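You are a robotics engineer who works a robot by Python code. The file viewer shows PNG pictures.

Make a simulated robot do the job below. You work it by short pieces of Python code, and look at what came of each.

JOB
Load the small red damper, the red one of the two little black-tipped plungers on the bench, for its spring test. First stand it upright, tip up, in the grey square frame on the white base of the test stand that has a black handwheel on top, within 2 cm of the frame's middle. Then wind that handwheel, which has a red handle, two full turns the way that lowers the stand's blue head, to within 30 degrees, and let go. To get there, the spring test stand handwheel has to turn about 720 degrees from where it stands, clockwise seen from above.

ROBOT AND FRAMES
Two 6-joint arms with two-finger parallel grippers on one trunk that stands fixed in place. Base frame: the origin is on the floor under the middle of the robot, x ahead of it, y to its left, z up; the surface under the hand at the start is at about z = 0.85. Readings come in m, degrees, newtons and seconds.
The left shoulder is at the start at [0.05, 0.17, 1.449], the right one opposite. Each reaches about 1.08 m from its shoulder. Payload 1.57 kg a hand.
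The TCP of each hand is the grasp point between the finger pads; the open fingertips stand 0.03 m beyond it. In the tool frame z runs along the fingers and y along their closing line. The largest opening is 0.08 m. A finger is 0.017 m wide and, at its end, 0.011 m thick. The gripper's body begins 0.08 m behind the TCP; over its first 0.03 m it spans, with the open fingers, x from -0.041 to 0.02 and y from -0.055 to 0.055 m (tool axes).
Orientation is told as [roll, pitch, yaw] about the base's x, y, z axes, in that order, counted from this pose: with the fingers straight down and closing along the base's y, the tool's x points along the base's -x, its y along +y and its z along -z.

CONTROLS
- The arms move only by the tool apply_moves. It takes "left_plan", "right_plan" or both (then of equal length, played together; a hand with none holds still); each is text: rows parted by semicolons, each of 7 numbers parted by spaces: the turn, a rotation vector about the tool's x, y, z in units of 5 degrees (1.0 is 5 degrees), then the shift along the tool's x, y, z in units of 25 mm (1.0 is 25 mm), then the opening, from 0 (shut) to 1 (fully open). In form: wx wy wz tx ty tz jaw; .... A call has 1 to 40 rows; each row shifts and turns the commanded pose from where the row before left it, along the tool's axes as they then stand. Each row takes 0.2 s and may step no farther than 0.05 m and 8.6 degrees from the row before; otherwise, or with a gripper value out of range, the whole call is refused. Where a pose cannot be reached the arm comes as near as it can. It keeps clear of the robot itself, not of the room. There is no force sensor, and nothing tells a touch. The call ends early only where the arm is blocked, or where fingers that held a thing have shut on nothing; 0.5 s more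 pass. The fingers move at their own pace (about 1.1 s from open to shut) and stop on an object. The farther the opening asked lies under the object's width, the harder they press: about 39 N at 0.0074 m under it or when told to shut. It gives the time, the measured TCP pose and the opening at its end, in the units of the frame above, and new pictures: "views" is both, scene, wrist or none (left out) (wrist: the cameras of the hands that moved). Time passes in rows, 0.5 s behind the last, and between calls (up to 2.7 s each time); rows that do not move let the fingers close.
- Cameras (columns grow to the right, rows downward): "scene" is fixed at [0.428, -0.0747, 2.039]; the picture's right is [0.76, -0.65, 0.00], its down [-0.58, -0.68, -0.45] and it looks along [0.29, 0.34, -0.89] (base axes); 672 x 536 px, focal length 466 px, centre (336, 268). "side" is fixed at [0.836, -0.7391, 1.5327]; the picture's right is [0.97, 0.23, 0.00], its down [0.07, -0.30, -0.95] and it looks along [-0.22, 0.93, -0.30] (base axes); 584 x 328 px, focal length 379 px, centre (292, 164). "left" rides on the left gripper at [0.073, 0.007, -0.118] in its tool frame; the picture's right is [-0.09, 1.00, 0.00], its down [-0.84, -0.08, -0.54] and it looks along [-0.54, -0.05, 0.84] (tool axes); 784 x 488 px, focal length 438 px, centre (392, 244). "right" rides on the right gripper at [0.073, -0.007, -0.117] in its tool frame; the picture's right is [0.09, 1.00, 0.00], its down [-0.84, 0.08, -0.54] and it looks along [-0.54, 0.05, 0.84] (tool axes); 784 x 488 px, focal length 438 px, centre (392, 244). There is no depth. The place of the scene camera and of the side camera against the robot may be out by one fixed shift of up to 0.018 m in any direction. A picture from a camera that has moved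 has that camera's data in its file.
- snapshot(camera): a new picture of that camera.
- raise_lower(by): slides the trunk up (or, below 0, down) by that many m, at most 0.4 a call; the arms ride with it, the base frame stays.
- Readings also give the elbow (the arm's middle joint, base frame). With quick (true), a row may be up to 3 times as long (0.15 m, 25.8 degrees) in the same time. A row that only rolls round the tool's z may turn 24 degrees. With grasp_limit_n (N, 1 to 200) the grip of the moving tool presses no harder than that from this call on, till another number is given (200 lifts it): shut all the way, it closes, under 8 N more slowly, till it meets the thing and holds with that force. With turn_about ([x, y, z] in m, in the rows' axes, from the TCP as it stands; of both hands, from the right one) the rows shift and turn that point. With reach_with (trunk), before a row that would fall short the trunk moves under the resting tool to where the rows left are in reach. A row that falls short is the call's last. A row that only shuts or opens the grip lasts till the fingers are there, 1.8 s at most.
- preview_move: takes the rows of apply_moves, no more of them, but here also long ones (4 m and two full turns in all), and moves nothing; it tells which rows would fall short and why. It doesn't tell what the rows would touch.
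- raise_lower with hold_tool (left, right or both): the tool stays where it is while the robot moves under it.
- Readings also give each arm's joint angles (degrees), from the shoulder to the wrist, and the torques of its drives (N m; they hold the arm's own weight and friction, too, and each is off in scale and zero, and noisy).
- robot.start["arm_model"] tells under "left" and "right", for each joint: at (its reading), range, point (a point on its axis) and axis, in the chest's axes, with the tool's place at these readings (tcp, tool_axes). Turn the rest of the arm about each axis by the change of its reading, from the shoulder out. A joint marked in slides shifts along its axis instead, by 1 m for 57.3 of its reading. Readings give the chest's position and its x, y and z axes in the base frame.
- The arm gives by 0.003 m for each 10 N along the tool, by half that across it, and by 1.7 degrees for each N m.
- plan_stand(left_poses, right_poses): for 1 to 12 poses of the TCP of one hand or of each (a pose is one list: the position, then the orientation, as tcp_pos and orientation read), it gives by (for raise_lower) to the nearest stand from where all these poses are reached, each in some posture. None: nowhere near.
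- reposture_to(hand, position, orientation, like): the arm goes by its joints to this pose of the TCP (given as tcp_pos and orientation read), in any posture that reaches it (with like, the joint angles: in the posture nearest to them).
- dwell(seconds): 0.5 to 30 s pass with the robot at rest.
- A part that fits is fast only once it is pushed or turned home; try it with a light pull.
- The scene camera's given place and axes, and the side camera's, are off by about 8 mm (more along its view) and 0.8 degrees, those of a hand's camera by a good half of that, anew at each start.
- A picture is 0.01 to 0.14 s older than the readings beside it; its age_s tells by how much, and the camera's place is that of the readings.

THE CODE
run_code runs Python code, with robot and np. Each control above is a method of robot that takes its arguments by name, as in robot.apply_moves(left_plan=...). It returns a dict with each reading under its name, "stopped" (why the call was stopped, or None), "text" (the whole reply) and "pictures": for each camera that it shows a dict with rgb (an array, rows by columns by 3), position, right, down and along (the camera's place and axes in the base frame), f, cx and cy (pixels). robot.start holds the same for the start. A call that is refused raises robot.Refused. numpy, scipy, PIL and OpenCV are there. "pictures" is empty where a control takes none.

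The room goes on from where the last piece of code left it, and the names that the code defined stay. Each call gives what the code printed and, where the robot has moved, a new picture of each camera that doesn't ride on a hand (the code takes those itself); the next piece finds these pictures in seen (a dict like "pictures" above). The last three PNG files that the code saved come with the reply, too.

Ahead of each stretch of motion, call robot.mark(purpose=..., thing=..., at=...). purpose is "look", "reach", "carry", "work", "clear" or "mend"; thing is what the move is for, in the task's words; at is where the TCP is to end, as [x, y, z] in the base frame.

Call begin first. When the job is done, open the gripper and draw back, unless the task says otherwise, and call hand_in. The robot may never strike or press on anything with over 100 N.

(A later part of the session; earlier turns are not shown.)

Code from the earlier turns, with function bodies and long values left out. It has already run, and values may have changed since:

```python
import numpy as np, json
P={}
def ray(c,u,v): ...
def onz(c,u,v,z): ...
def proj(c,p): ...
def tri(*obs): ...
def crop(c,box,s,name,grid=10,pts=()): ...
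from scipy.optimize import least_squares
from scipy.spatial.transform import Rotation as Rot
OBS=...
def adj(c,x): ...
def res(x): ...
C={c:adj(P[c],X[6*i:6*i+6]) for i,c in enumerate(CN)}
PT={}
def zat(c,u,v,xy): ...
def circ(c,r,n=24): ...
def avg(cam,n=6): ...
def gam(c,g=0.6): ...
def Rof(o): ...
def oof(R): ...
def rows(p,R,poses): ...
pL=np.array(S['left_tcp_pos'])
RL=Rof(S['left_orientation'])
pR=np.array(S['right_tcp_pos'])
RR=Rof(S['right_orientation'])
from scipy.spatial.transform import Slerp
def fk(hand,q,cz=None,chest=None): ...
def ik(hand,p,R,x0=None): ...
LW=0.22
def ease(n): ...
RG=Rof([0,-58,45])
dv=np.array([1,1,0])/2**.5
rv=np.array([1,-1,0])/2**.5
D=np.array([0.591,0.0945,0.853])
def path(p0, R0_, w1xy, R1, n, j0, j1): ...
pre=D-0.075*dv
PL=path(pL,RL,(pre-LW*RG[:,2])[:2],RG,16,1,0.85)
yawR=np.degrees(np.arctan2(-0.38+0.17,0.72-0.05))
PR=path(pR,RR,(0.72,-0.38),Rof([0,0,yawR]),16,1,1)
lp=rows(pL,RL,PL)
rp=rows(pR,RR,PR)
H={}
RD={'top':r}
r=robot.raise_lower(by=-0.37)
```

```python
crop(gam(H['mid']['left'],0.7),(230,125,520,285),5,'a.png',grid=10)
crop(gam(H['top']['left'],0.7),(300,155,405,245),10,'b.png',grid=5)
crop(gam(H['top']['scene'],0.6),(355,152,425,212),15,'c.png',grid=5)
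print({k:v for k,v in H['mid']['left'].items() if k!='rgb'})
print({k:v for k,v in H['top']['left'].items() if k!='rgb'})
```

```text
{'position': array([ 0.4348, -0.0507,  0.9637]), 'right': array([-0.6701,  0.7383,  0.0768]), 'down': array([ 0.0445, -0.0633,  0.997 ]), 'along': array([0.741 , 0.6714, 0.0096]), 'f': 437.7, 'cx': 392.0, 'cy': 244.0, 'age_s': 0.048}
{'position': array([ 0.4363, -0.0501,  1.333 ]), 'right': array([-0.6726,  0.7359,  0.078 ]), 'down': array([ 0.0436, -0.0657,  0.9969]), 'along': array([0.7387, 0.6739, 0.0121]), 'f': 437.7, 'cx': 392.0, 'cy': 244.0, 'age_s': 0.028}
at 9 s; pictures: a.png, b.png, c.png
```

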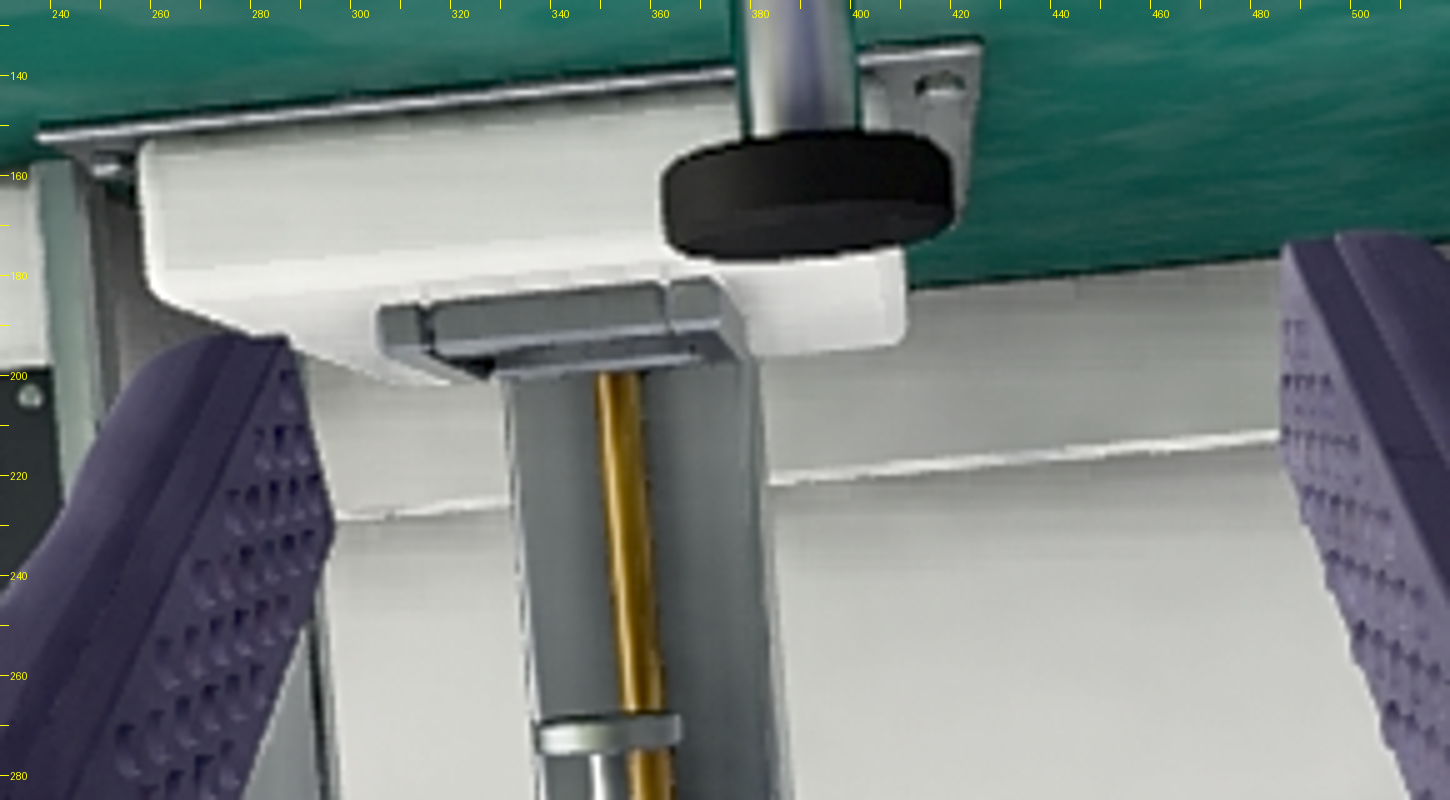

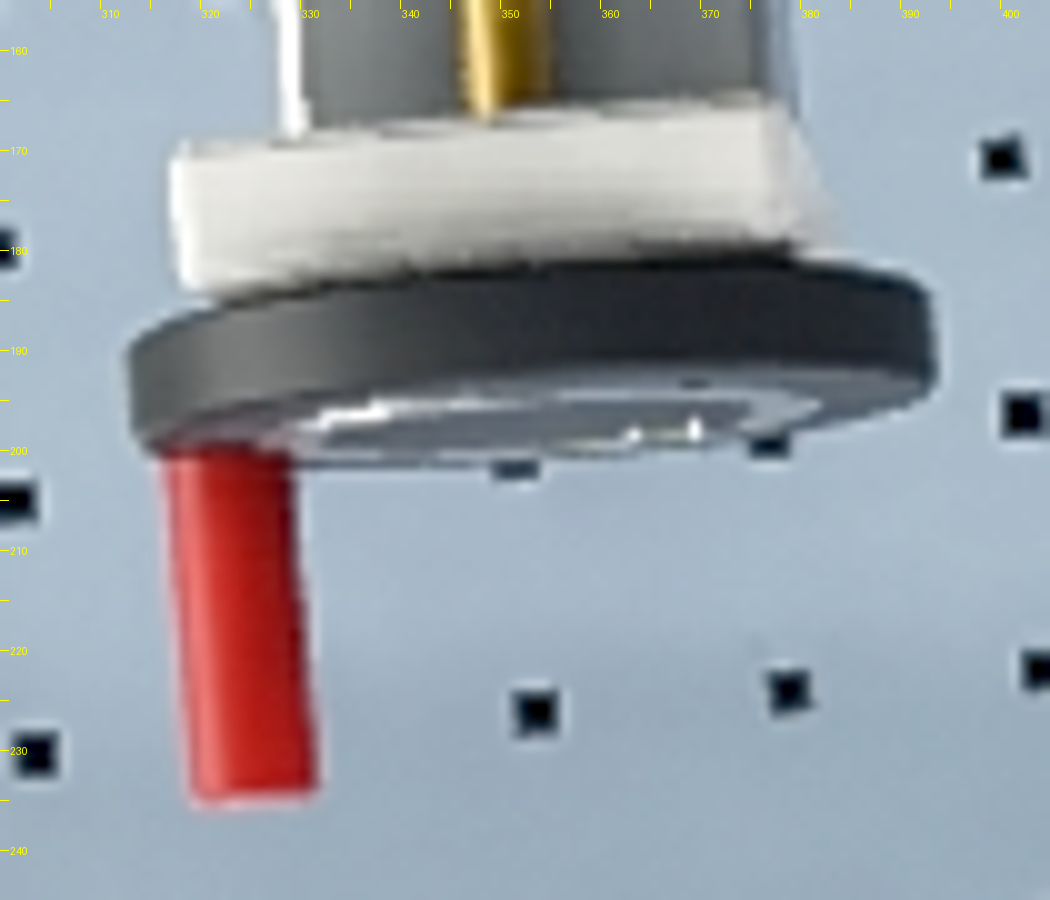

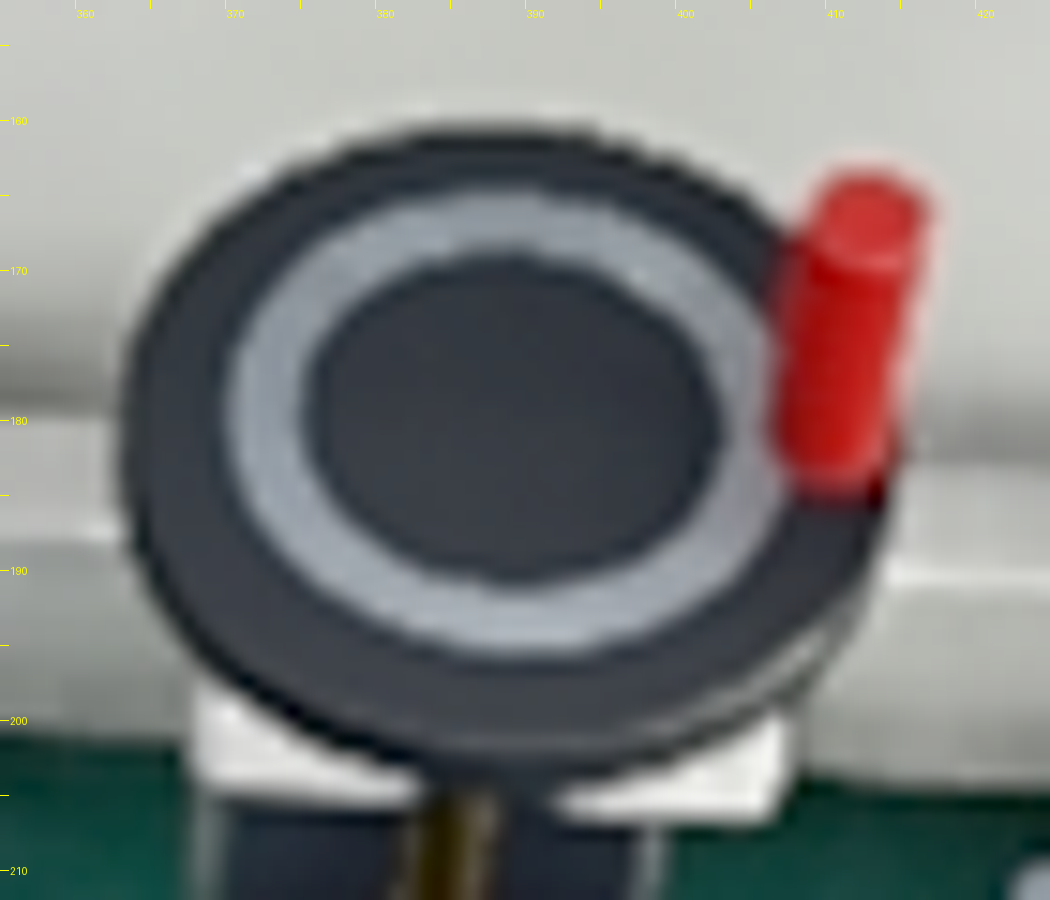

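```python
CAM={'scene':(P['scene'],'scene'),'side':(P['side'],'side'),'left':(P['left'],'L'),'right':(P['right'],'R'),
     'ltop':(H['top']['left'],'L'),'lmid':(H['mid']['left'],'L'),'rtop':(H['top']['right'],'R')}
OBS['plateFR']['lmid']=(237.5,152)
OBS['frameFR']['lmid']=(306,194)
OBS['frameFL']['lmid']=(373.5,188.5)
OBS['frameBL']['lmid']=(380,196.5)
OBS['led']['lmid']=(152.7,247.3)
OBS['boxFR']['ltop']=(83.5,41.5);OBS['boxFL']['ltop']=(237.5,24);OBS['boxBL']['ltop']=(281.5,81);OBS['boxBR']['ltop']=(169,92.2)
OBS['boxFR']['lmid']=(110,363.3);OBS['boxFL']['lmid']=(262,353);OBS['boxBL']['lmid']=(302.5,322)
OBS['knee']['rtop']=(594.5,229);OBS['hip']['rtop']=(628,317);OBS['benchFR']['rtop']=(421,257.3);OBS['benchBR']['rtop']=(729,425.5)
OBS['tiptop']['lmid']=(392,170.8)
OBS['bodytop']=dict(lmid=(386,101),side=(270.6,293.8))
OBS['dbase']['lmid']=(378.5,18)
OBS['handletop']['ltop']=(325.5,235);OBS['handletop']['scene']=(412.9,166.5)
OBS['wheelc']['ltop']=(353.5,196.6);OBS['wheelc']['scene']=(389.2,179.6)
OBS['platen']=dict(lmid=(351.7,269.2),side=(377.4,241.6))
OBS['handlebot']=dict(scene=(410.3,181.3),side=(415.4,149),ltop=(322.5,199.3))
def Mc(c): 
    M=np.array([c['right'],c['down'],c['along']]).T; U,_,V=np.linalg.svd(M); return U@V
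def adjc(c,x):
    M=Mc(c); return adj(c,np.r_[M@x[:3],M@x[3:]])
# camera in tool frame
a_=np.array([-0.5385,-0.0499,0.8412]);r_=np.array([-0.0916,0.9958,0.0004]);d_=np.cross(a_,r_)
CT=dict(position=np.array([0.073,0.007,-0.1177]),right=r_,down=d_,along=a_,f=437.7,cx=392,cy=244)
w=0.0344
TIPS=[((0.0085,-w,0.03),(287.5,192.3)),((-0.0085,-w,0.03),(297.3,230)),((0.0085,w,0.03),(486.3,173.8)),((-0.0085,w,0.03),(485.7,213))]
for p,uv in TIPS: print(proj(CT,p),uv)
def bundle(verbose=True,extra=None):
    global C,PT,MOUNT
    names=list(OBS); cn=list(CAM); mn=['scene','side','L','R']
    def cams(x):
        out={}
        for i,k in enumerate(cn):
            c,m=CAM[k]; j=mn.index(m)
            out[k]=adjc(c,x[6*j:6*j+6]+(x[24+6*i:30+6*i] if j>1 else 0))
        return out
    o=24+6*len(cn)
    def res(x):
        Cc=cams(x); r=[]
        for j in range(4):
            sp,sr=(0.010,0.6) if j<2 else (0.003,0.3)
            r+=list(x[6*j:6*j+3]/sp)+list(x[6*j+3:6*j+6]/np.radians(sr))
        for i in range(len(cn)): r+=list(x[24+6*i:27+6*i]/0.0012)+list(x[27+6*i:30+6*i]/np.radians(0.12))
        pt={n:x[o+3*j:o+3+3*j] for j,n in enumerate(names)}
        for n in names:
            for c,uv in OBS[n].items(): r+=list((proj(Cc[c],pt[n])-uv)/0.6)
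        r.append((pt['benchFR'][2]-pt['benchBR'][2])/0.001)
        for a,b in [('tiptop','dbase'),('tiptop','bodytop'),('handletop','handlebot')]: r+=list((pt[a]-pt[b])[:2]/0.0003)
        ct=adjc(CT,x[12:18])
        e=np.array([proj(ct,p)-uv for p,uv in TIPS]).mean(0); r+=[e[0]/1.0,e[1]/3.]
        if extra: r+=extra(pt)
        return np.array(r)
    x0=np.r_[np.zeros(o),np.concatenate([tri(*[(CAM[c][0],*uv) for c,uv in OBS[n].items()])[0] for n in names])]
    s=least_squares(res,x0,loss='soft_l1',f_scale=2);x=s.x
    C=cams(x);PT={n:x[o+3*j:o+3+3*j] for j,n in enumerate(names)};MOUNT={m:x[6*j:6*j+6] for j,m in enumerate(mn)}
    print('cost',s.cost)
    for m in mn: print(m,MOUNT[m][:3],np.degrees(MOUNT[m][3:]))
    if verbose:
        for n in names: print(n,PT[n],' '.join('%s(%.1f,%.1f)'%(c,*(proj(C[c],PT[n])-uv)) for c,uv in OBS[n].items()))
bundle()
```

```text
[296.1705 182.3975] (287.5, 192.3)
[305.3296 222.3337] (297.3, 230)
[484.3442 166.3747] (486.3, 173.8)
[483.3621 208.0125] (485.7, 213)
cost 32.85956996961653
scene [ 0.0027 -0.0072 -0.0031] [ 0.455  -0.1612  0.2665]
side [ 0.0089 -0.0028 -0.0013] [ 0.2503 -0.084   0.1274]
L [ 0.0018 -0.0027  0.0023] [ 0.0783 -0.2597  0.1958]
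R [ 0.001   0.0001 -0.0014] [ 0.3298  0.2307 -0.2275]
plateFR [0.8831 0.1491 0.855 ] scene(0.0,-0.0) side(0.1,0.3) left(-0.2,0.2) right(-0.3,-0.2) lmid(0.6,0.2)
bolt [0.891  0.1686 0.86  ] side(-0.2,-0.8) left(0.2,-0.4) right(-0.5,0.3)
frameFR [0.862  0.2148 0.9006] scene(-0.0,-0.0) side(0.0,0.4) left(-0.9,1.7) right(1.3,-0.5) lmid(0.2,-0.7)
frameFL [0.8076 0.2677 0.9018] scene(0.4,0.1) side(-0.4,-0.4) left(0.2,0.0) lmid(-0.2,-0.1)
frameBL [0.8612 0.3225 0.9033] scene(-0.0,-0.2) side(-0.4,-0.5) left(0.1,-0.1) lmid(-0.4,-0.2)
boxFL [0.9068 0.1681 1.076 ] side(0.1,0.2) left(0.3,-0.5) ltop(-1.2,0.6) lmid(0.3,-0.1)
boxFR [1.0343 0.0416 1.0759] scene(-0.6,-0.2) side(-0.1,-0.2) left(-0.0,0.3) ltop(-0.2,-0.2) lmid(-0.0,-0.2)
boxBL [1.0305 0.291  1.0754] side(0.3,0.4) left(0.2,0.1) ltop(0.9,-0.9) lmid(-0.9,0.8)
boxBR [1.1554 0.1649 1.077 ] scene(-0.4,-0.1) side(0.4,-0.3) left(-0.2,-0.2) ltop(-0.0,0.1)
led [0.9875 0.0855 0.9472] scene(-0.1,0.6) side(0.3,-0.0) left(0.1,-0.2) right(-0.5,0.2) lmid(0.4,0.3)
knee [ 0.9463 -0.1846  0.9124] left(-0.1,-0.3) right(0.3,0.1) scene(0.2,0.0) rtop(-0.1,0.2)
hip [ 1.0956 -0.1351  0.9114] right(0.1,0.1) scene(0.2,0.1) rtop(0.0,-0.1)
benchFR [ 0.9848 -0.3903  0.852 ] right(-0.1,0.1) scene(0.2,0.2) rtop(0.2,-0.1)
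benchBR [1.4722 0.0992 0.8521] right(-0.2,-0.1) scene(-0.1,-0.3) rtop(0.0,-0.0)
tiptop [0.5889 0.0955 0.9279] scene(0.1,0.4) side(-0.1,0.1) lmid(-0.4,0.1)
dbase [0.589  0.0953 0.855 ] scene(-0.3,-1.0) side(-0.0,-0.2) lmid(0.3,-0.1)
blacktop [ 0.6991 -0.0354  0.9295] scene(-0.0,0.1) side(0.1,-0.0)
handletop [0.9412 0.2866 1.3168] scene(0.5,-0.3) side(0.2,0.1) ltop(0.0,-0.2)
wheelc [0.9117 0.3177 1.2682] scene(0.2,0.3) side(0.3,0.2) ltop(0.3,0.2)
bodytop [0.5889 0.0956 0.8946] lmid(-0.0,0.0) side(-0.2,0.1)
platen [0.8619 0.2693 0.9919] lmid(0.0,0.1) side(0.0,0.2)
handlebot [0.9413 0.2866 1.2685] scene(-0.2,0.1) side(-0.6,0.4) ltop(0.1,0.3)
at 9 s; pictures: none, as the robot has not moved
```

```python
r=robot.raise_lower(by=-0.072)
print(r['text'])
RD['low']=r
H['low']={k:avg(k,3) for k in ['left']}
c=adjc(H['low']['left'],MOUNT['L'])
print(c['position'])
D=np.array([0.589,0.0955,0.851])
crop(gam(c,0.7),(240,120,540,360),4,'a.png',grid=10,pts=[PT['tiptop'],PT['bodytop'],PT['dbase'],PT['platen'],PT['frameFR']])
```

```text
time_s: 10.4
left_tcp_pos: [0.5352, 0.0426, 0.8905]
left_orientation: [-0.2, -57.9, 45.2]
left_grip_width: 0.0688
left_joint angles: [-36.3, 0.0, 0.1, 2.1, -57.7, -82.6, 85.5]
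left_joint torques: [0.41, 0.02, 0.36, 0.18, -0.71, 0.07, -0.01]
left_elbow: [0.3249, -0.0315, 1.0081]
right_tcp_pos: [0.719, -0.3796, 0.7874]
right_orientation: [0.3, -0.1, -17.3]
right_grip_width: 0.08
right_joint angles: [17.4, 0.0, 7.4, 9.7, 0.2, -89.9, 0.0]
right_joint torques: [0.32, -0.03, -0.16, 0.33, -0.01, 0.0, 0.02]
right_elbow: [0.6204, -0.3478, 1.0116]
trunk travel left (down, up): [-0.512, 0.458]
chest position: [-0.0008, -0.0008, 1.0071]
chest axes: [[1.0, 0.0, -0.0003], [0.0, 1.0, 0.0006], [0.0003, -0.0006, 1.0]]
[ 0.4358 -0.0473  0.8892]
at 10 s; pictures: scene, side, a.png
```

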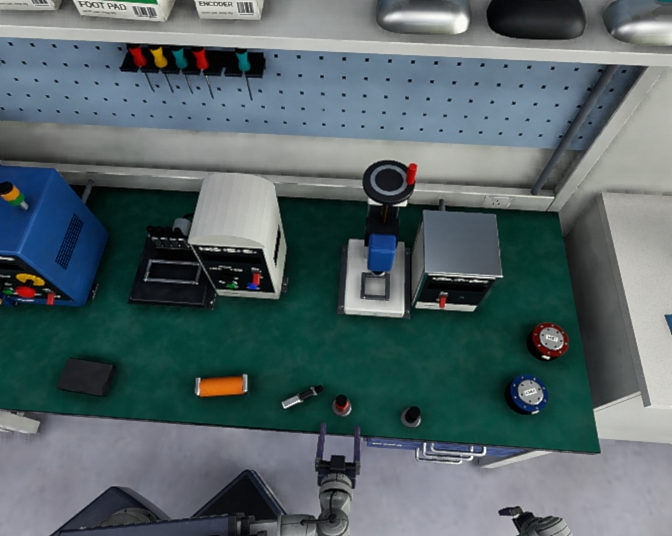

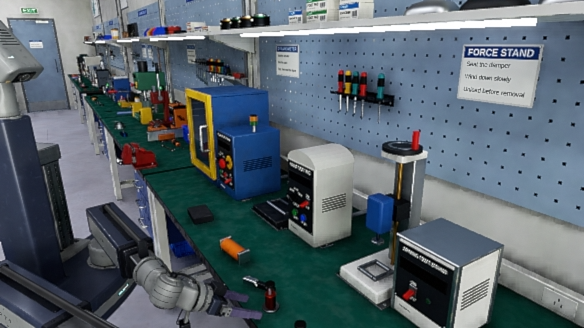

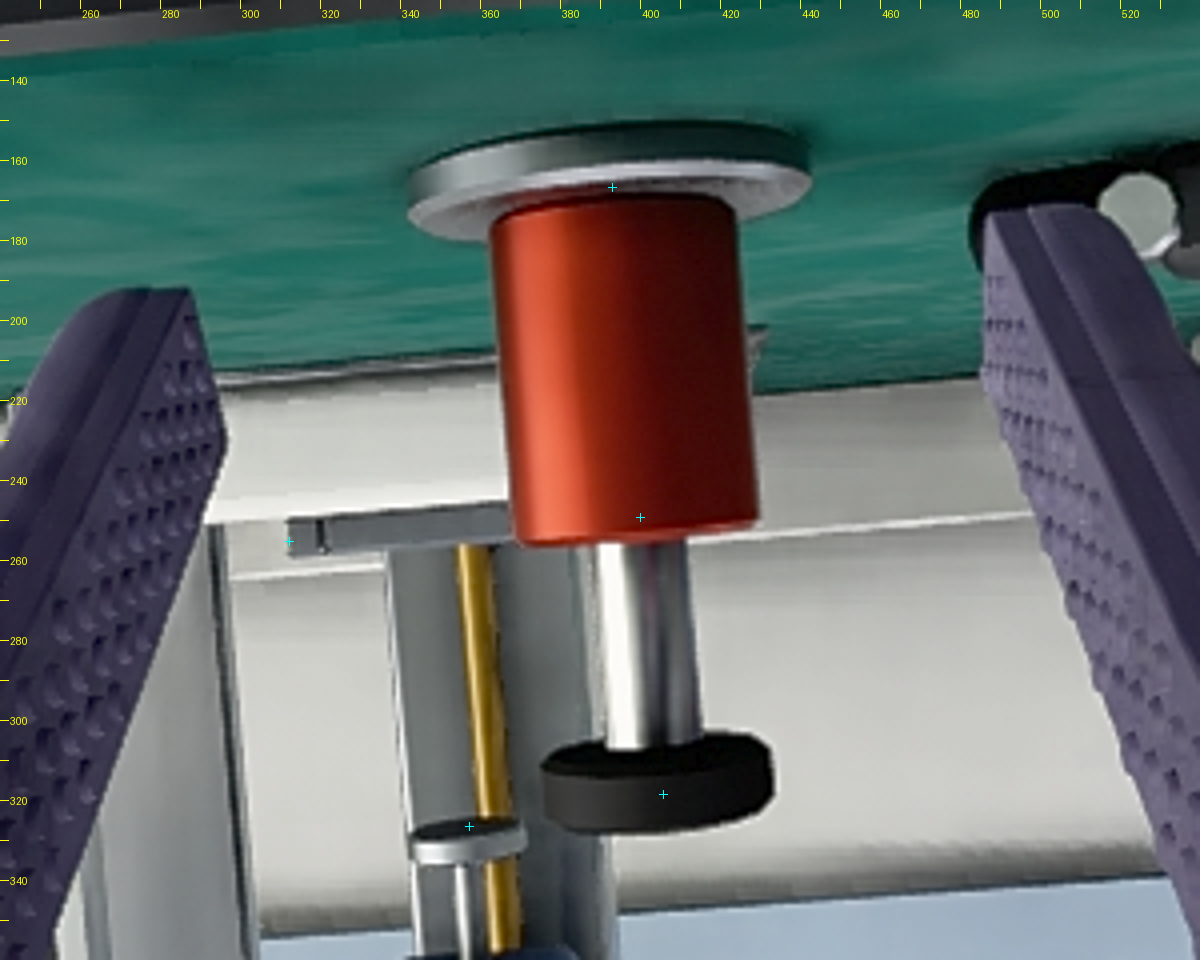

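```python
def zd(c,u,v,pt):
    o,d=ray(c,u,v); t=((np.array(pt)-o)@dv)/(d@dv); return o+t*d
print('damper bottom',zd(c,390.5,151.3,D-0.024*dv),'top',zd(c,405.5,327.7,D-0.014*dv),'bodytop',zd(c,399,256,D-0.014*dv))
Fc=np.array([0.8618,0.2690,0.892])
print('frame bot',zd(c,330,248,Fc-0.038*dv),'top',zd(c,331,257.7,Fc-0.038*dv),'platen',zd(c,357,330,Fc-0.017*dv))
def line(delta,n,j0,j1=None,R=None):
    R=RG if R is None else R; j1=j0 if j1 is None else j1
    return rows(np.zeros(3),R,[(np.array(delta)*t,R,j0+(j1-j0)*min(t,1)) for t in ease(n)])
robot.mark(purpose='reach',thing='small red damper',at=[0.582,0.088,0.890])
r=robot.apply_moves(left_plan=line([0.046,0.046,0],6,0.85)+'; 0 0 0 0 0 0 0',grasp_limit_n=20,views='wrist')
print(r['text']); RD['grip']=r
H['grip']={k:avg(k,3) for k in ['left','scene','side']}
c=adjc(H['grip']['left'],MOUNT['L'])
crop(gam(c,0.7),(240,90,540,390),3.5,'a.png',grid=10,pts=[PT['tiptop'],PT['bodytop'],PT['dbase'],PT['platen'],PT['frameFR']])
crop(gam(H['grip']['side']),(190,248,320,328),8,'b.png')
```

```text
damper bottom [0.572  0.0786 0.8523] top [0.579  0.0857 0.9294] bodytop [0.5793 0.0854 0.8971]
frame bot [0.8476 0.2295 0.8939] top [0.8474 0.2297 0.9049] platen [0.8484 0.2583 0.9924]
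time_s: 14.2
left_tcp_pos: [0.5822, 0.0876, 0.8894]
left_orientation: [0.4, -57.9, 44.8]
left_grip_width: 0.0292
left_joint angles: [-28.2, 0.0, 0.6, 2.5, -56.9, -76.1, 80.9]
left_joint torques: [-0.39, 0.04, 1.1, 0.94, -0.85, 0.32, 0.0]
left_elbow: [0.364, 0.0008, 1.0068]
right_tcp_pos: [0.7191, -0.3797, 0.7873]
right_orientation: [0.3, -0.1, -17.3]
right_grip_width: 0.08
right_joint angles: [17.4, 0.0, 7.4, 9.7, 0.2, -89.9, 0.0]
right_joint torques: [0.09, -0.02, -0.29, -0.01, -0.01, -0.02, 0.02]
right_elbow: [0.6204, -0.3478, 1.0116]
left joints allow a turn about the tool's z of: [250.0, -90.0]
trunk travel left (down, up): [-0.512, 0.458]
chest position: [-0.0007, -0.0007, 1.0071]
chest axes: [[1.0, 0.0, -0.0004], [0.0, 1.0, 0.0005], [0.0004, -0.0005, 1.0]]
at 14 s; pictures: scene, side, a.png, b.png
```

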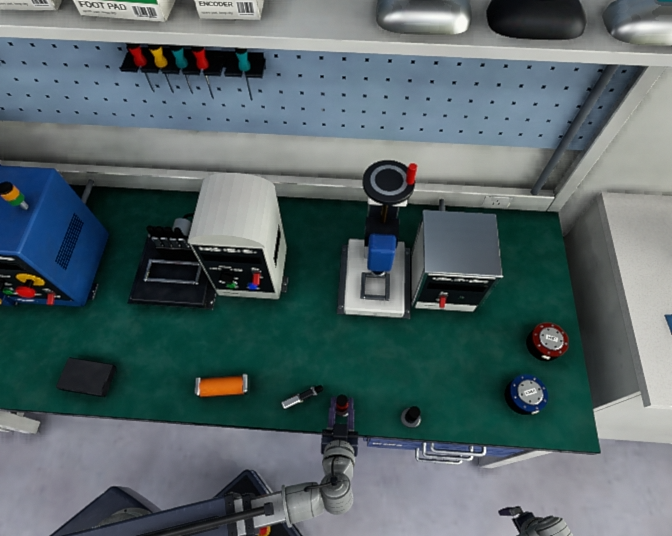

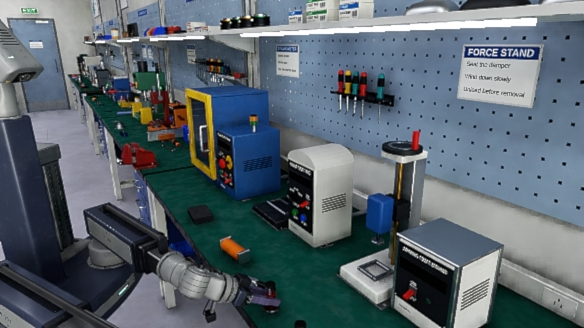

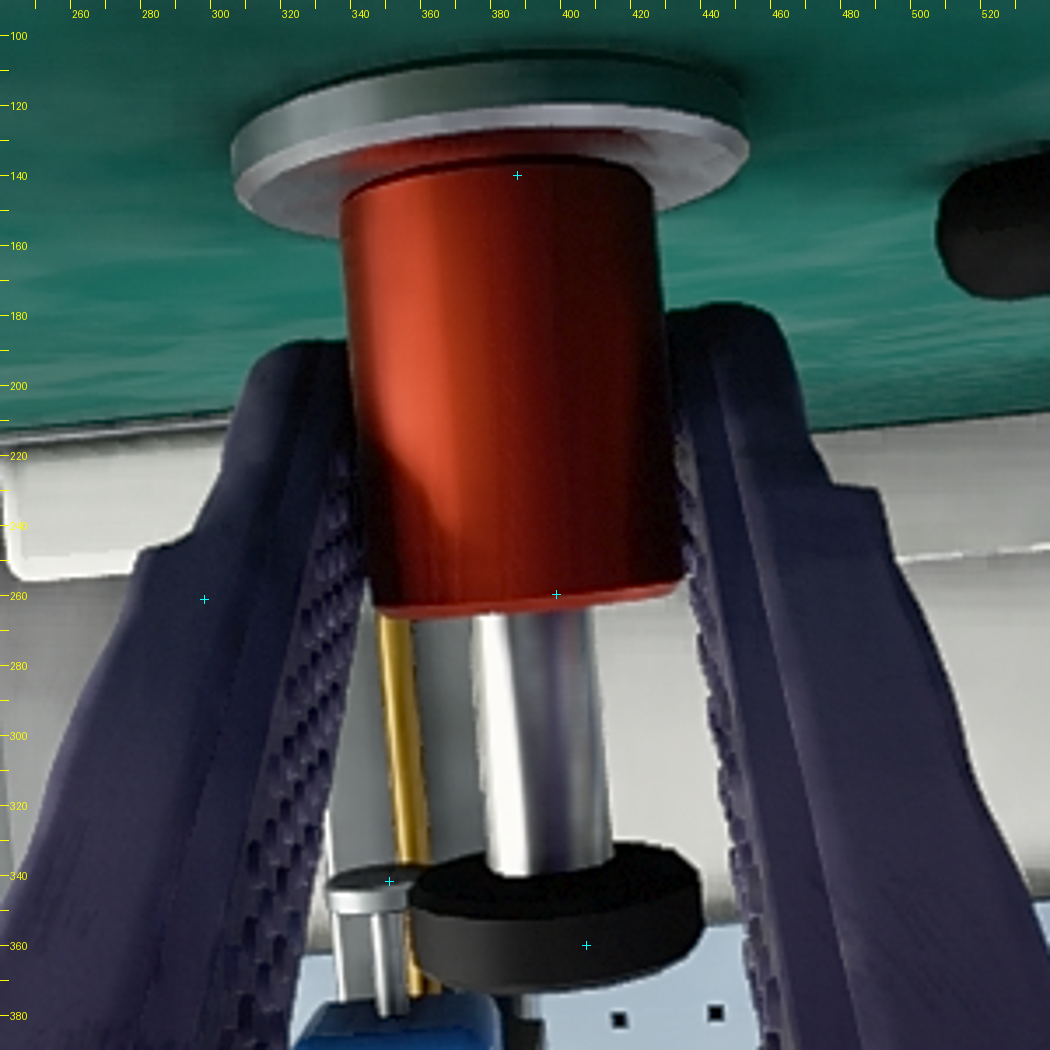

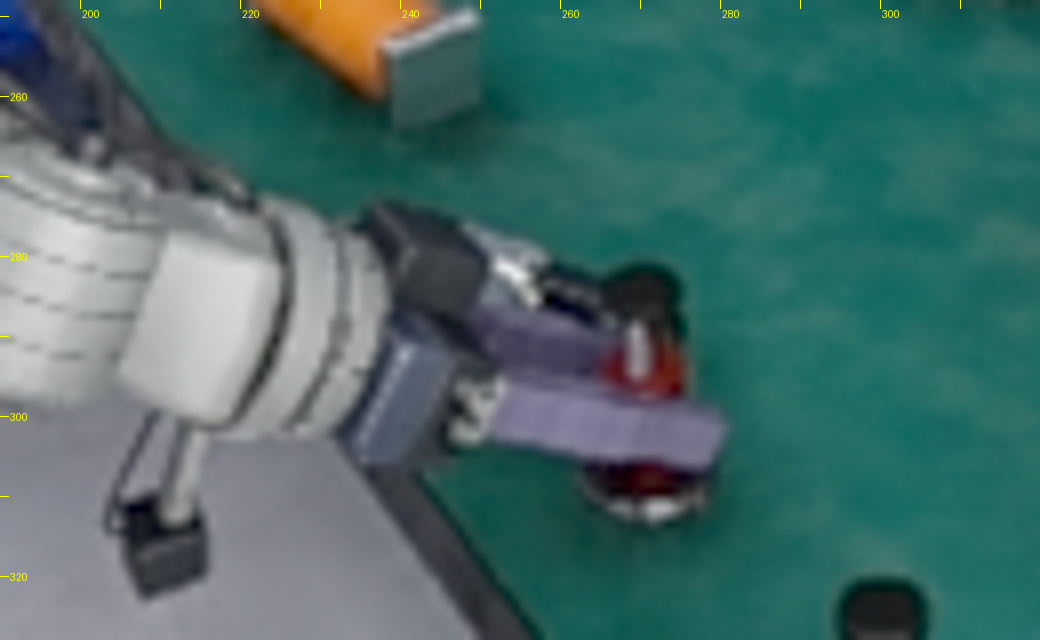

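```python
goal=Fc-0.010*dv
robot.mark(purpose='carry',thing='small red damper',at=[float(goal[0]),float(goal[1]),0.932])
r=robot.raise_lower(by=0.058); print(r['left_tcp_pos'],r['left_grip_width'],r['chest position'])
cur=np.array([0.5824,0.0879,0])
tgt=goal-0.068*dv; dl=tgt-cur; dl[2]=0
lp=line(dl,12,0)
print(robot.preview_move(left_plan=lp)['text'])
r=robot.apply_moves(left_plan=lp,views='wrist')
print(r['text']); RD['pre']=r
H['pre']={k:avg(k,3) for k in ['left','scene','side']}
c=adjc(H['pre']['left'],MOUNT['L'])
crop(gam(c,0.7),(220,70,560,420),3.5,'a.png',grid=10,pts=[PT['platen'],PT['frameFR'],PT['frameFL']])
crop(gam(H['pre']['side']),(280,190,420,310),8,'b.png')
crop(gam(H['pre']['scene']),(330,240,430,360),8,'c.png')
```

```text
[0.5825, 0.0874, 0.9473] 0.0292 [0.0003, -0.0013, 1.0637]
every row is in reach
time_s: 18.3
left_tcp_pos: [0.8084, 0.2131, 0.9464]
left_orientation: [0.6, -58.1, 44.7]
left_grip_width: 0.0292
left_joint angles: [-8.0, 0.0, 5.7, 7.5, -52.2, -59.5, 68.3]
left_joint torques: [0.25, 0.03, 0.25, -0.4, -0.88, 0.49, -0.02]
left_elbow: [0.5744, 0.0947, 1.0637]
right_tcp_pos: [0.718, -0.3802, 0.8434]
right_orientation: [0.3, -0.1, -17.3]
right_grip_width: 0.08
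right_joint angles: [17.5, 0.0, 7.4, 9.7, 0.2, -89.9, 0.0]
right_joint torques: [0.06, -0.01, 0.14, 0.12, -0.01, -0.02, 0.02]
right_elbow: [0.6207, -0.3499, 1.0645]
left joints allow a turn about the tool's z of: [240.0, -100.0]
trunk travel left (down, up): [-0.57, 0.4]
chest position: [0.0006, -0.0011, 1.0637]
chest axes: [[1.0, 0.0, -0.0008], [0.0, 1.0, 0.0003], [0.0008, -0.0003, 1.0]]
at 18 s; pictures: scene, side, a.png, b.png, c.png
```

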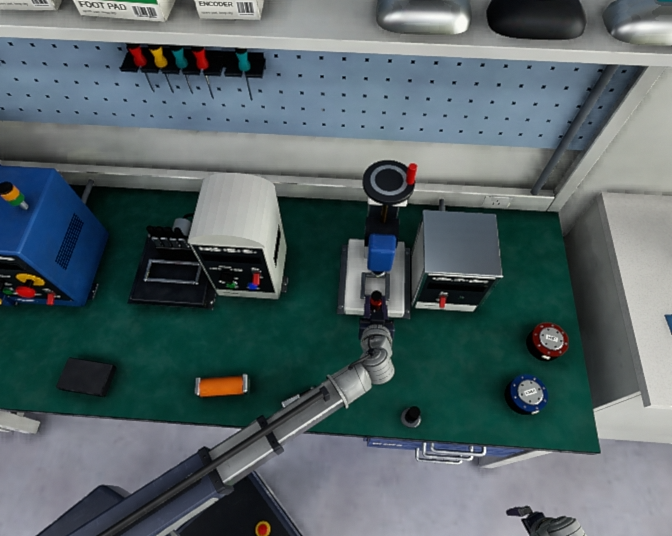

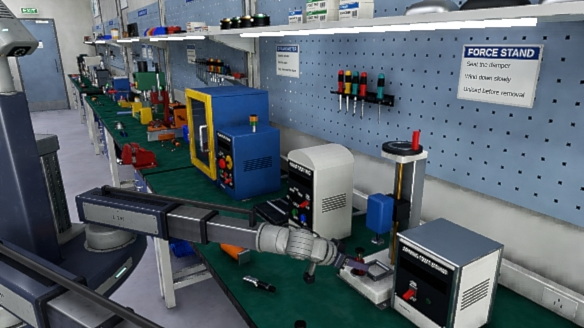

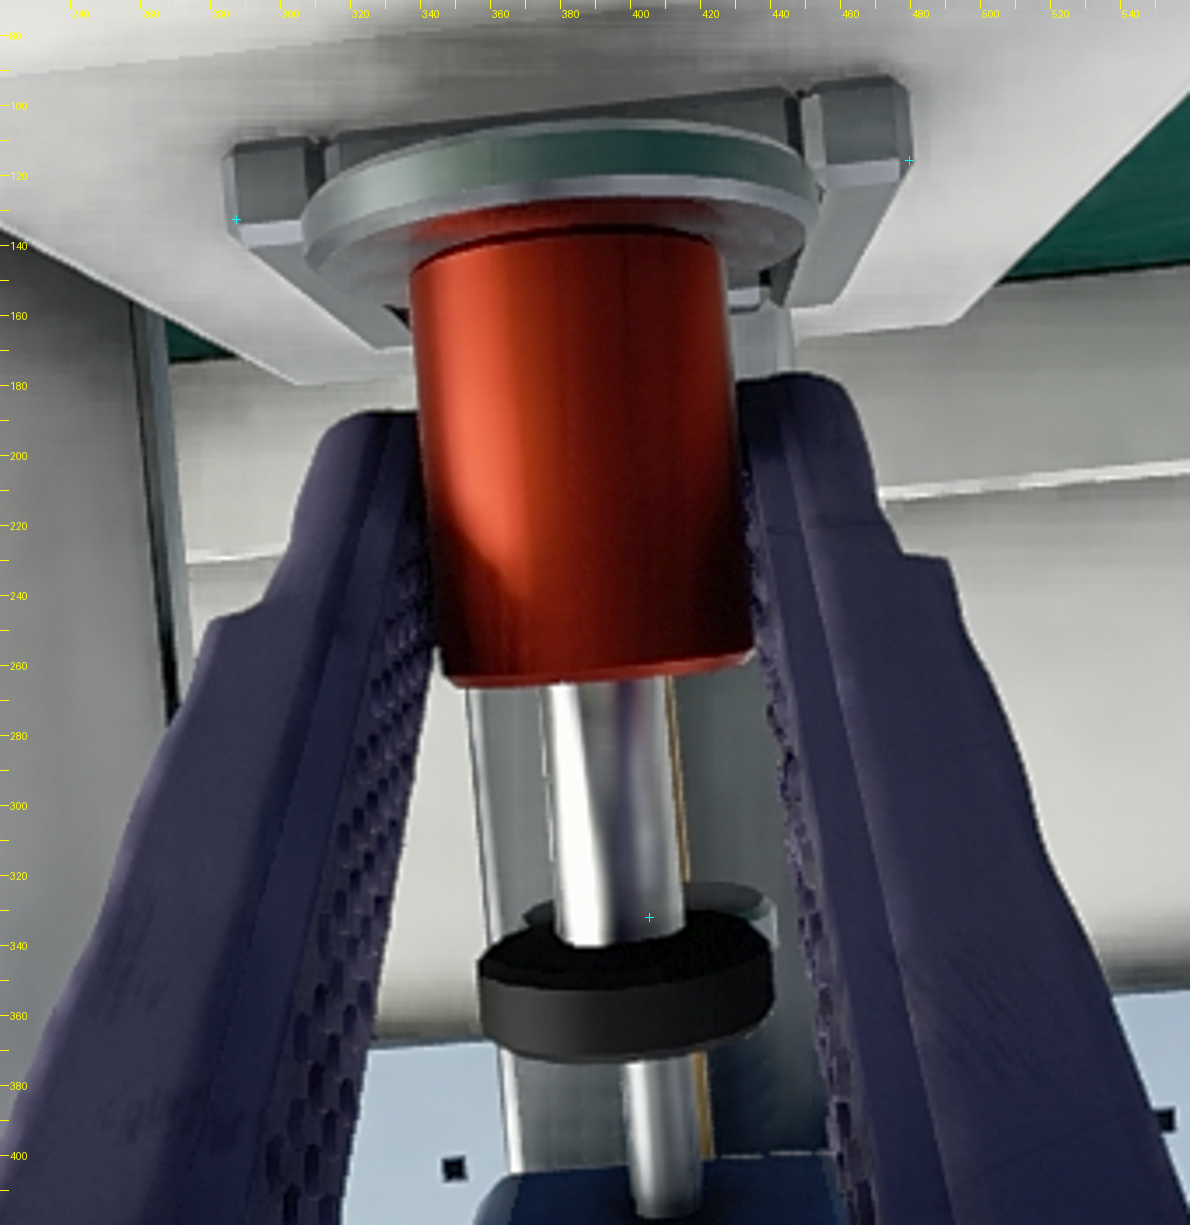

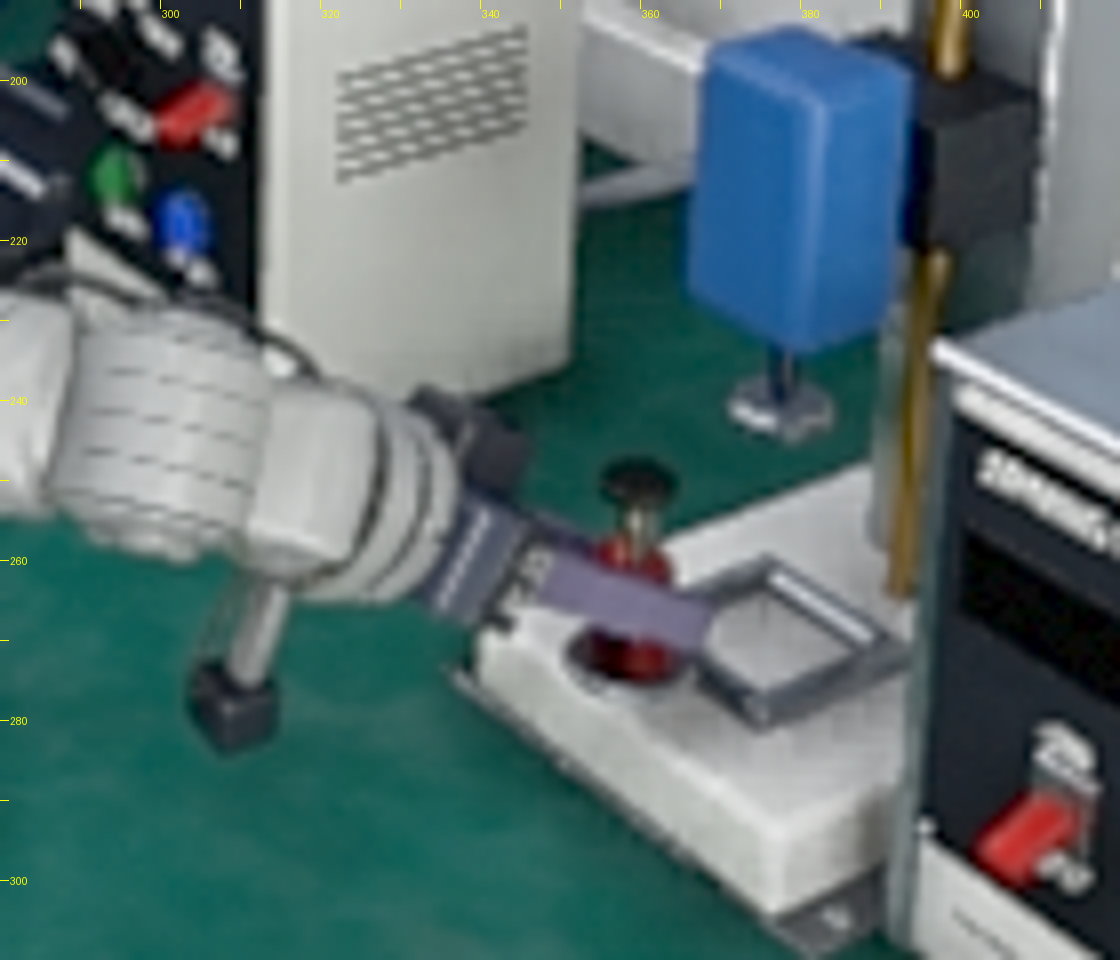

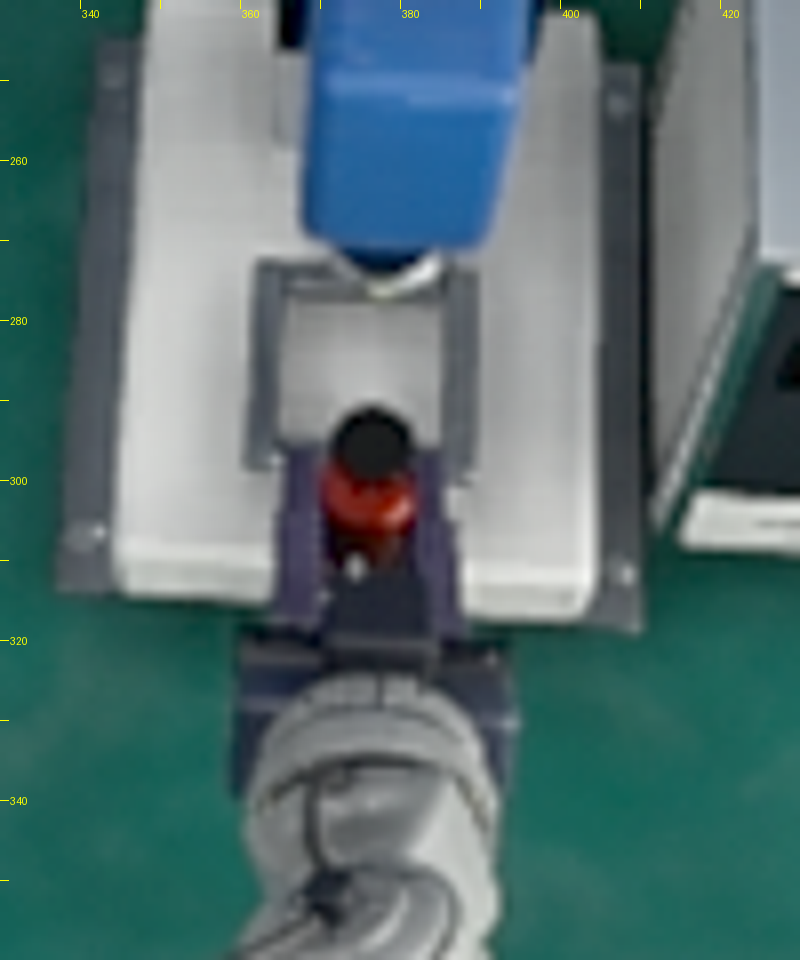

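```python
print('cam',c['position'])
p,e=tri((c,399.3,362.5),(C['side'],359.9,249.8),(C['scene'],376.5,294.8));print('tip top',p,e)
o,d=ray(c,385,200); print('by width',o+d*0.015/np.sin(np.arctan(45.3/437.7)))
Dn=p
print('damper bottom',zd(c,378,104.8,Dn-0.023*dv),'top',zd(c,400,373.2,Dn-0.0135*dv))
print('frame top R',zd(c,298,139.8,Fc-0.037*dv),'top L',zd(c,466,122,Fc-0.037*dv),'bottom',zd(c,380,101,Fc-0.038*dv))
print('platen',zd(c,405.5,331,Fc),zd(c,410,322.5,Fc+0.018*dv))
print('frame sides',zd(c,284.5,125,Fc-0.037*dv),zd(c,480.5,108,Fc-0.037*dv))
print('frame centre scene',onz(C['scene'],375.3,285.8,0.902), 'side', onz(C['side'],375.6,269.2,0.903))
```

```text
cam [0.7068 0.1258 0.9463]
tip top [0.8148 0.2223 0.9869] [array([ 1.3, -1.5]), array([-0.1, -0.2]), array([0.3, 0.1])]
by width [0.8153 0.2221 0.9333]
damper bottom [0.7977 0.2069 0.9089] top [0.805  0.213  0.9868]
frame top R [0.8602 0.2182 0.9035] top L [0.8128 0.2657 0.9031] bottom [0.8354 0.2417 0.8918]
platen [0.8617 0.2691 0.9912] [0.873  0.2833 0.9908]
frame sides [0.8637 0.2147 0.8971] [0.8085 0.27   0.8982]
frame centre scene [0.8607 0.2683 0.902 ] side [0.8623 0.266  0.903 ]
at 18 s; pictures: none, as the robot has not moved
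```

```python
r=robot.apply_moves(left_plan=line([0.0466,0.0464,0],7,0),views='wrist')
print(r['text']); RD['in']=r
H['in']={k:avg(k,3) for k in ['left','scene','side']}
c=adjc(H['in']['left'],MOUNT['L'])
crop(gam(c,0.7),(180,20,580,420),3,'a.png',grid=10,pts=[PT['platen'],PT['frameFR'],PT['frameFL']])
crop(gam(H['in']['side']),(300,190,420,310),8,'b.png')
```

```text
time_s: 20.1
left_tcp_pos: [0.8526, 0.2602, 0.9468]
left_orientation: [0.5, -58.0, 44.9]
left_grip_width: 0.0292
left_joint angles: [-3.6, 0.0, 6.9, 8.7, -50.4, -56.1, 65.0]
left_joint torques: [0.13, 0.07, -0.09, -0.45, -0.86, 0.5, 0.0]
left_elbow: [0.6245, 0.1331, 1.0622]
right_tcp_pos: [0.7181, -0.3801, 0.8434]
right_orientation: [0.3, -0.1, -17.3]
right_grip_width: 0.08
right_joint angles: [17.5, 0.0, 7.4, 9.7, 0.2, -89.9, 0.0]
right_joint torques: [0.1, -0.01, -0.25, -0.3, -0.01, -0.02, 0.01]
right_elbow: [0.6207, -0.3499, 1.0645]
left joints allow a turn about the tool's z of: [230.0, -100.0]
trunk travel left (down, up): [-0.57, 0.4]
chest position: [0.0006, -0.001, 1.0637]
chest axes: [[1.0, 0.0, -0.0009], [0.0, 1.0, 0.0002], [0.0009, -0.0002, 1.0]]
at 20 s; pictures: scene, side, a.png, b.png
```

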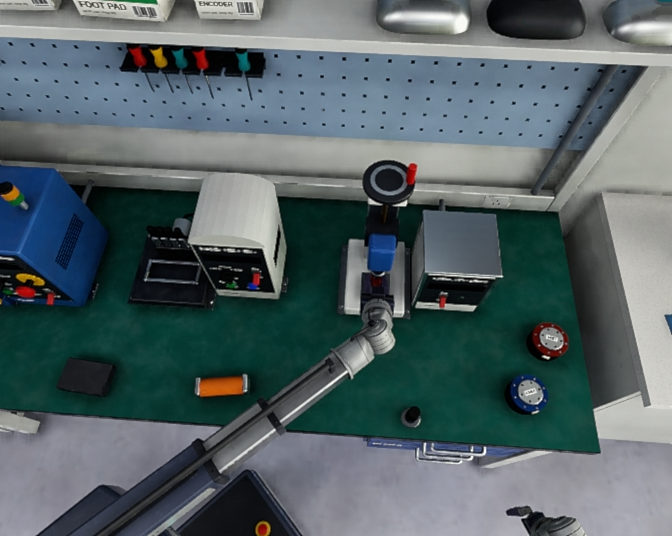

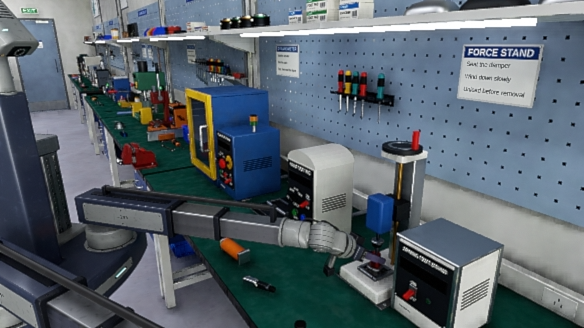

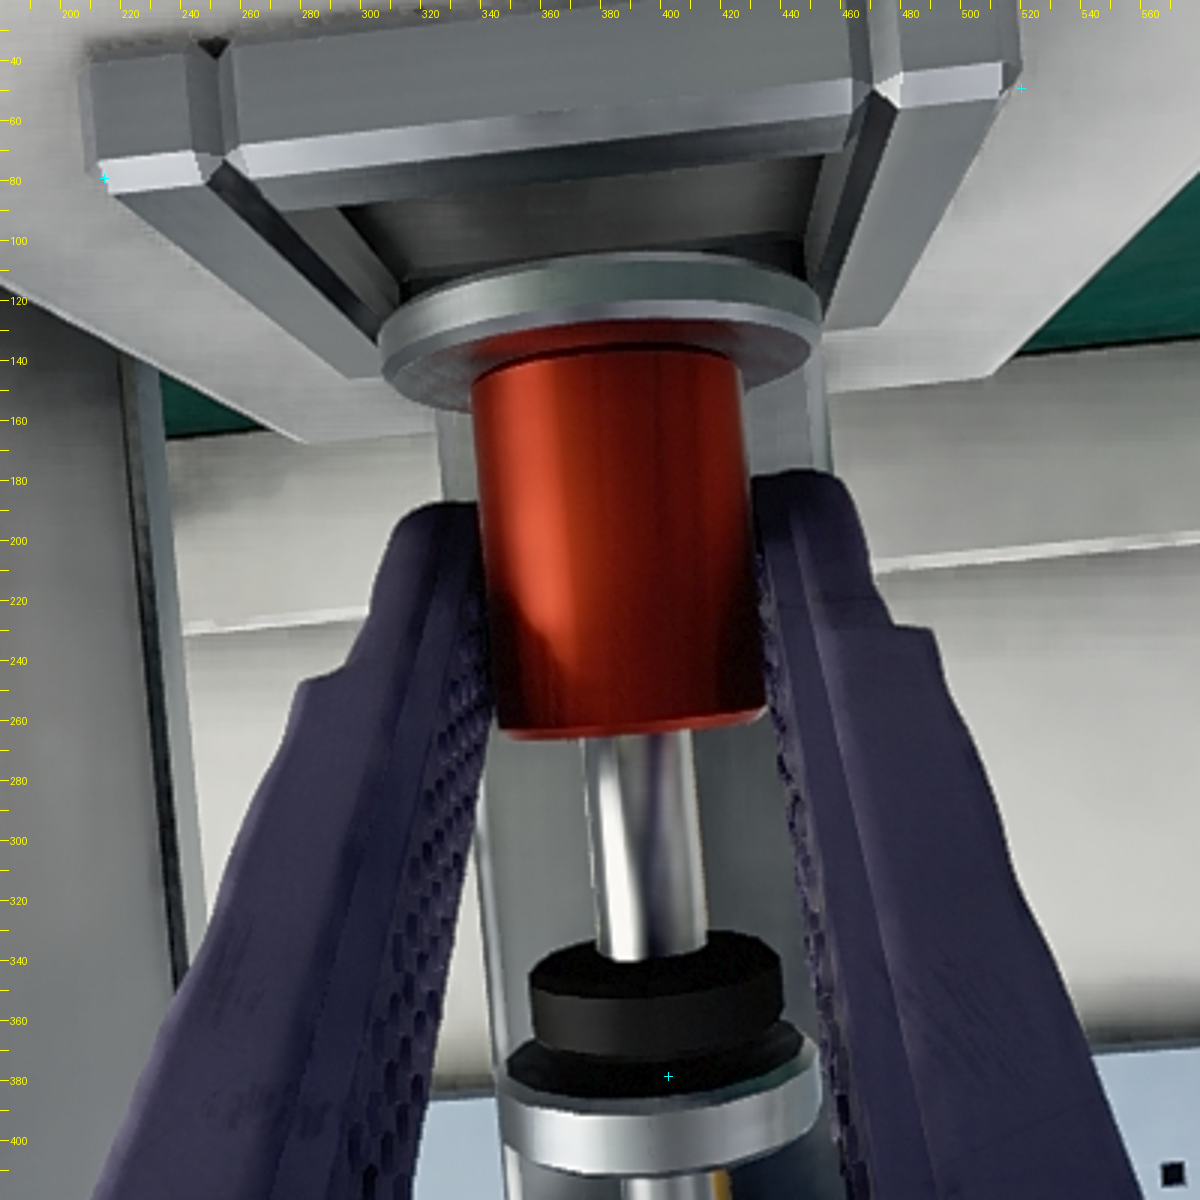

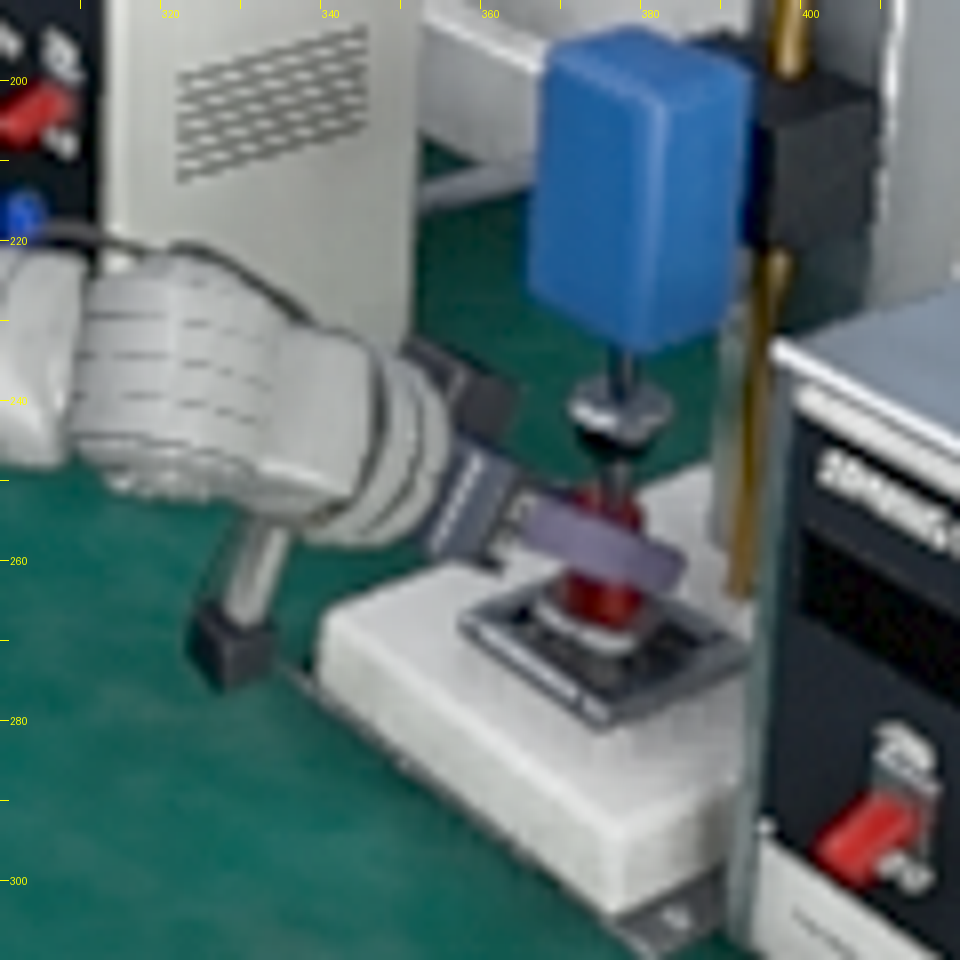

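```python
o,d=ray(c,385,200); Dn=o+d*0.015/np.sin(np.arctan(45.3/437.7))
def loc(p): q=p-Dn; return np.round([q@dv*1000,q@rv*1000,p[2]*1000],1)
for n,uv in dict(front_in=(367,80),front_out=(362,68),BR=(297,146),BL=(472,128),FR=(217,84.5),FL=(514,50)).items(): print(n,loc(onz(c,*uv,0.9033)))
print('bottom',loc(zd(c,378,104.8,Dn-0.023*dv)),'floor',loc(zd(c,300,28,Dn-0.038*dv)))
m=np.mean([onz(c,*uv,0.9033) for uv in [(297,146),(472,128),(217,84.5),(514,50)]],0)
print('centre',loc(m))
if np.abs(loc(m)[:2]).max()<3:
    r=robot.raise_lower(by=-0.017); print(r['text'])
    H['set']={k:avg(k,3) for k in ['left','side']}
    c2=adjc(H['set']['left'],MOUNT['L'])
    crop(gam(c2,0.7),(180,20,580,480),2.5,'a.png',grid=10,pts=[PT['platen'],PT['frameFR'],PT['frameFL']])
    crop(gam(H['set']['side']),(300,190,420,310),8,'b.png')
```

```text
front_in [-32.3   0.  903.3]
front_out [-40.4   0.3 903.3]
BR [ 32.2  35.8 903.3]
BL [ 31.1 -35.1 903.3]
FR [-39.9  36.1 903.3]
FL [-41.3 -35.3 903.3]
bottom [-23.   -1.7 907. ] floor [-38.   14.9 891. ]
centre [ -4.5   0.4 903.3]
at 20 s; pictures: none, as the robot has not moved
```

```python
r=robot.raise_lower(by=-0.0168); print(r['text'])
H['set']={k:avg(k,3) for k in ['left','side']}
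c2=adjc(H['set']['left'],MOUNT['L'])
crop(gam(c2,0.7),(180,20,580,480),2.5,'a.png',grid=10,pts=[PT['platen'],PT['frameFR'],PT['frameFL']])
crop(gam(H['set']['side']),(300,190,420,310),8,'b.png')
```

```text
time_s: 21.0
left_tcp_pos: [0.8528, 0.2597, 0.9309]
left_orientation: [0.4, -57.9, 44.7]
left_grip_width: 0.0292
left_joint angles: [-3.6, 0.0, 6.9, 8.7, -50.3, -56.1, 64.9]
left_joint torques: [0.02, 0.03, 0.35, 0.23, -0.79, 0.39, -0.04]
left_elbow: [0.6222, 0.1343, 1.0465]
right_tcp_pos: [0.7173, -0.3799, 0.8279]
right_orientation: [0.3, -0.1, -17.3]
right_grip_width: 0.08
right_joint angles: [17.5, 0.0, 7.4, 9.7, 0.2, -89.9, 0.0]
right_joint torques: [0.12, -0.03, 0.03, -0.1, -0.01, -0.02, 0.02]
right_elbow: [0.62, -0.353, 1.0493]
trunk travel left (down, up): [-0.553, 0.417]
chest position: [0.0012, 0.0004, 1.0479]
chest axes: [[1.0, 0.0, -0.0009], [0.0, 1.0, 0.0002], [0.0009, -0.0002, 1.0]]
at 21 s; pictures: scene, side, a.png, b.png
```

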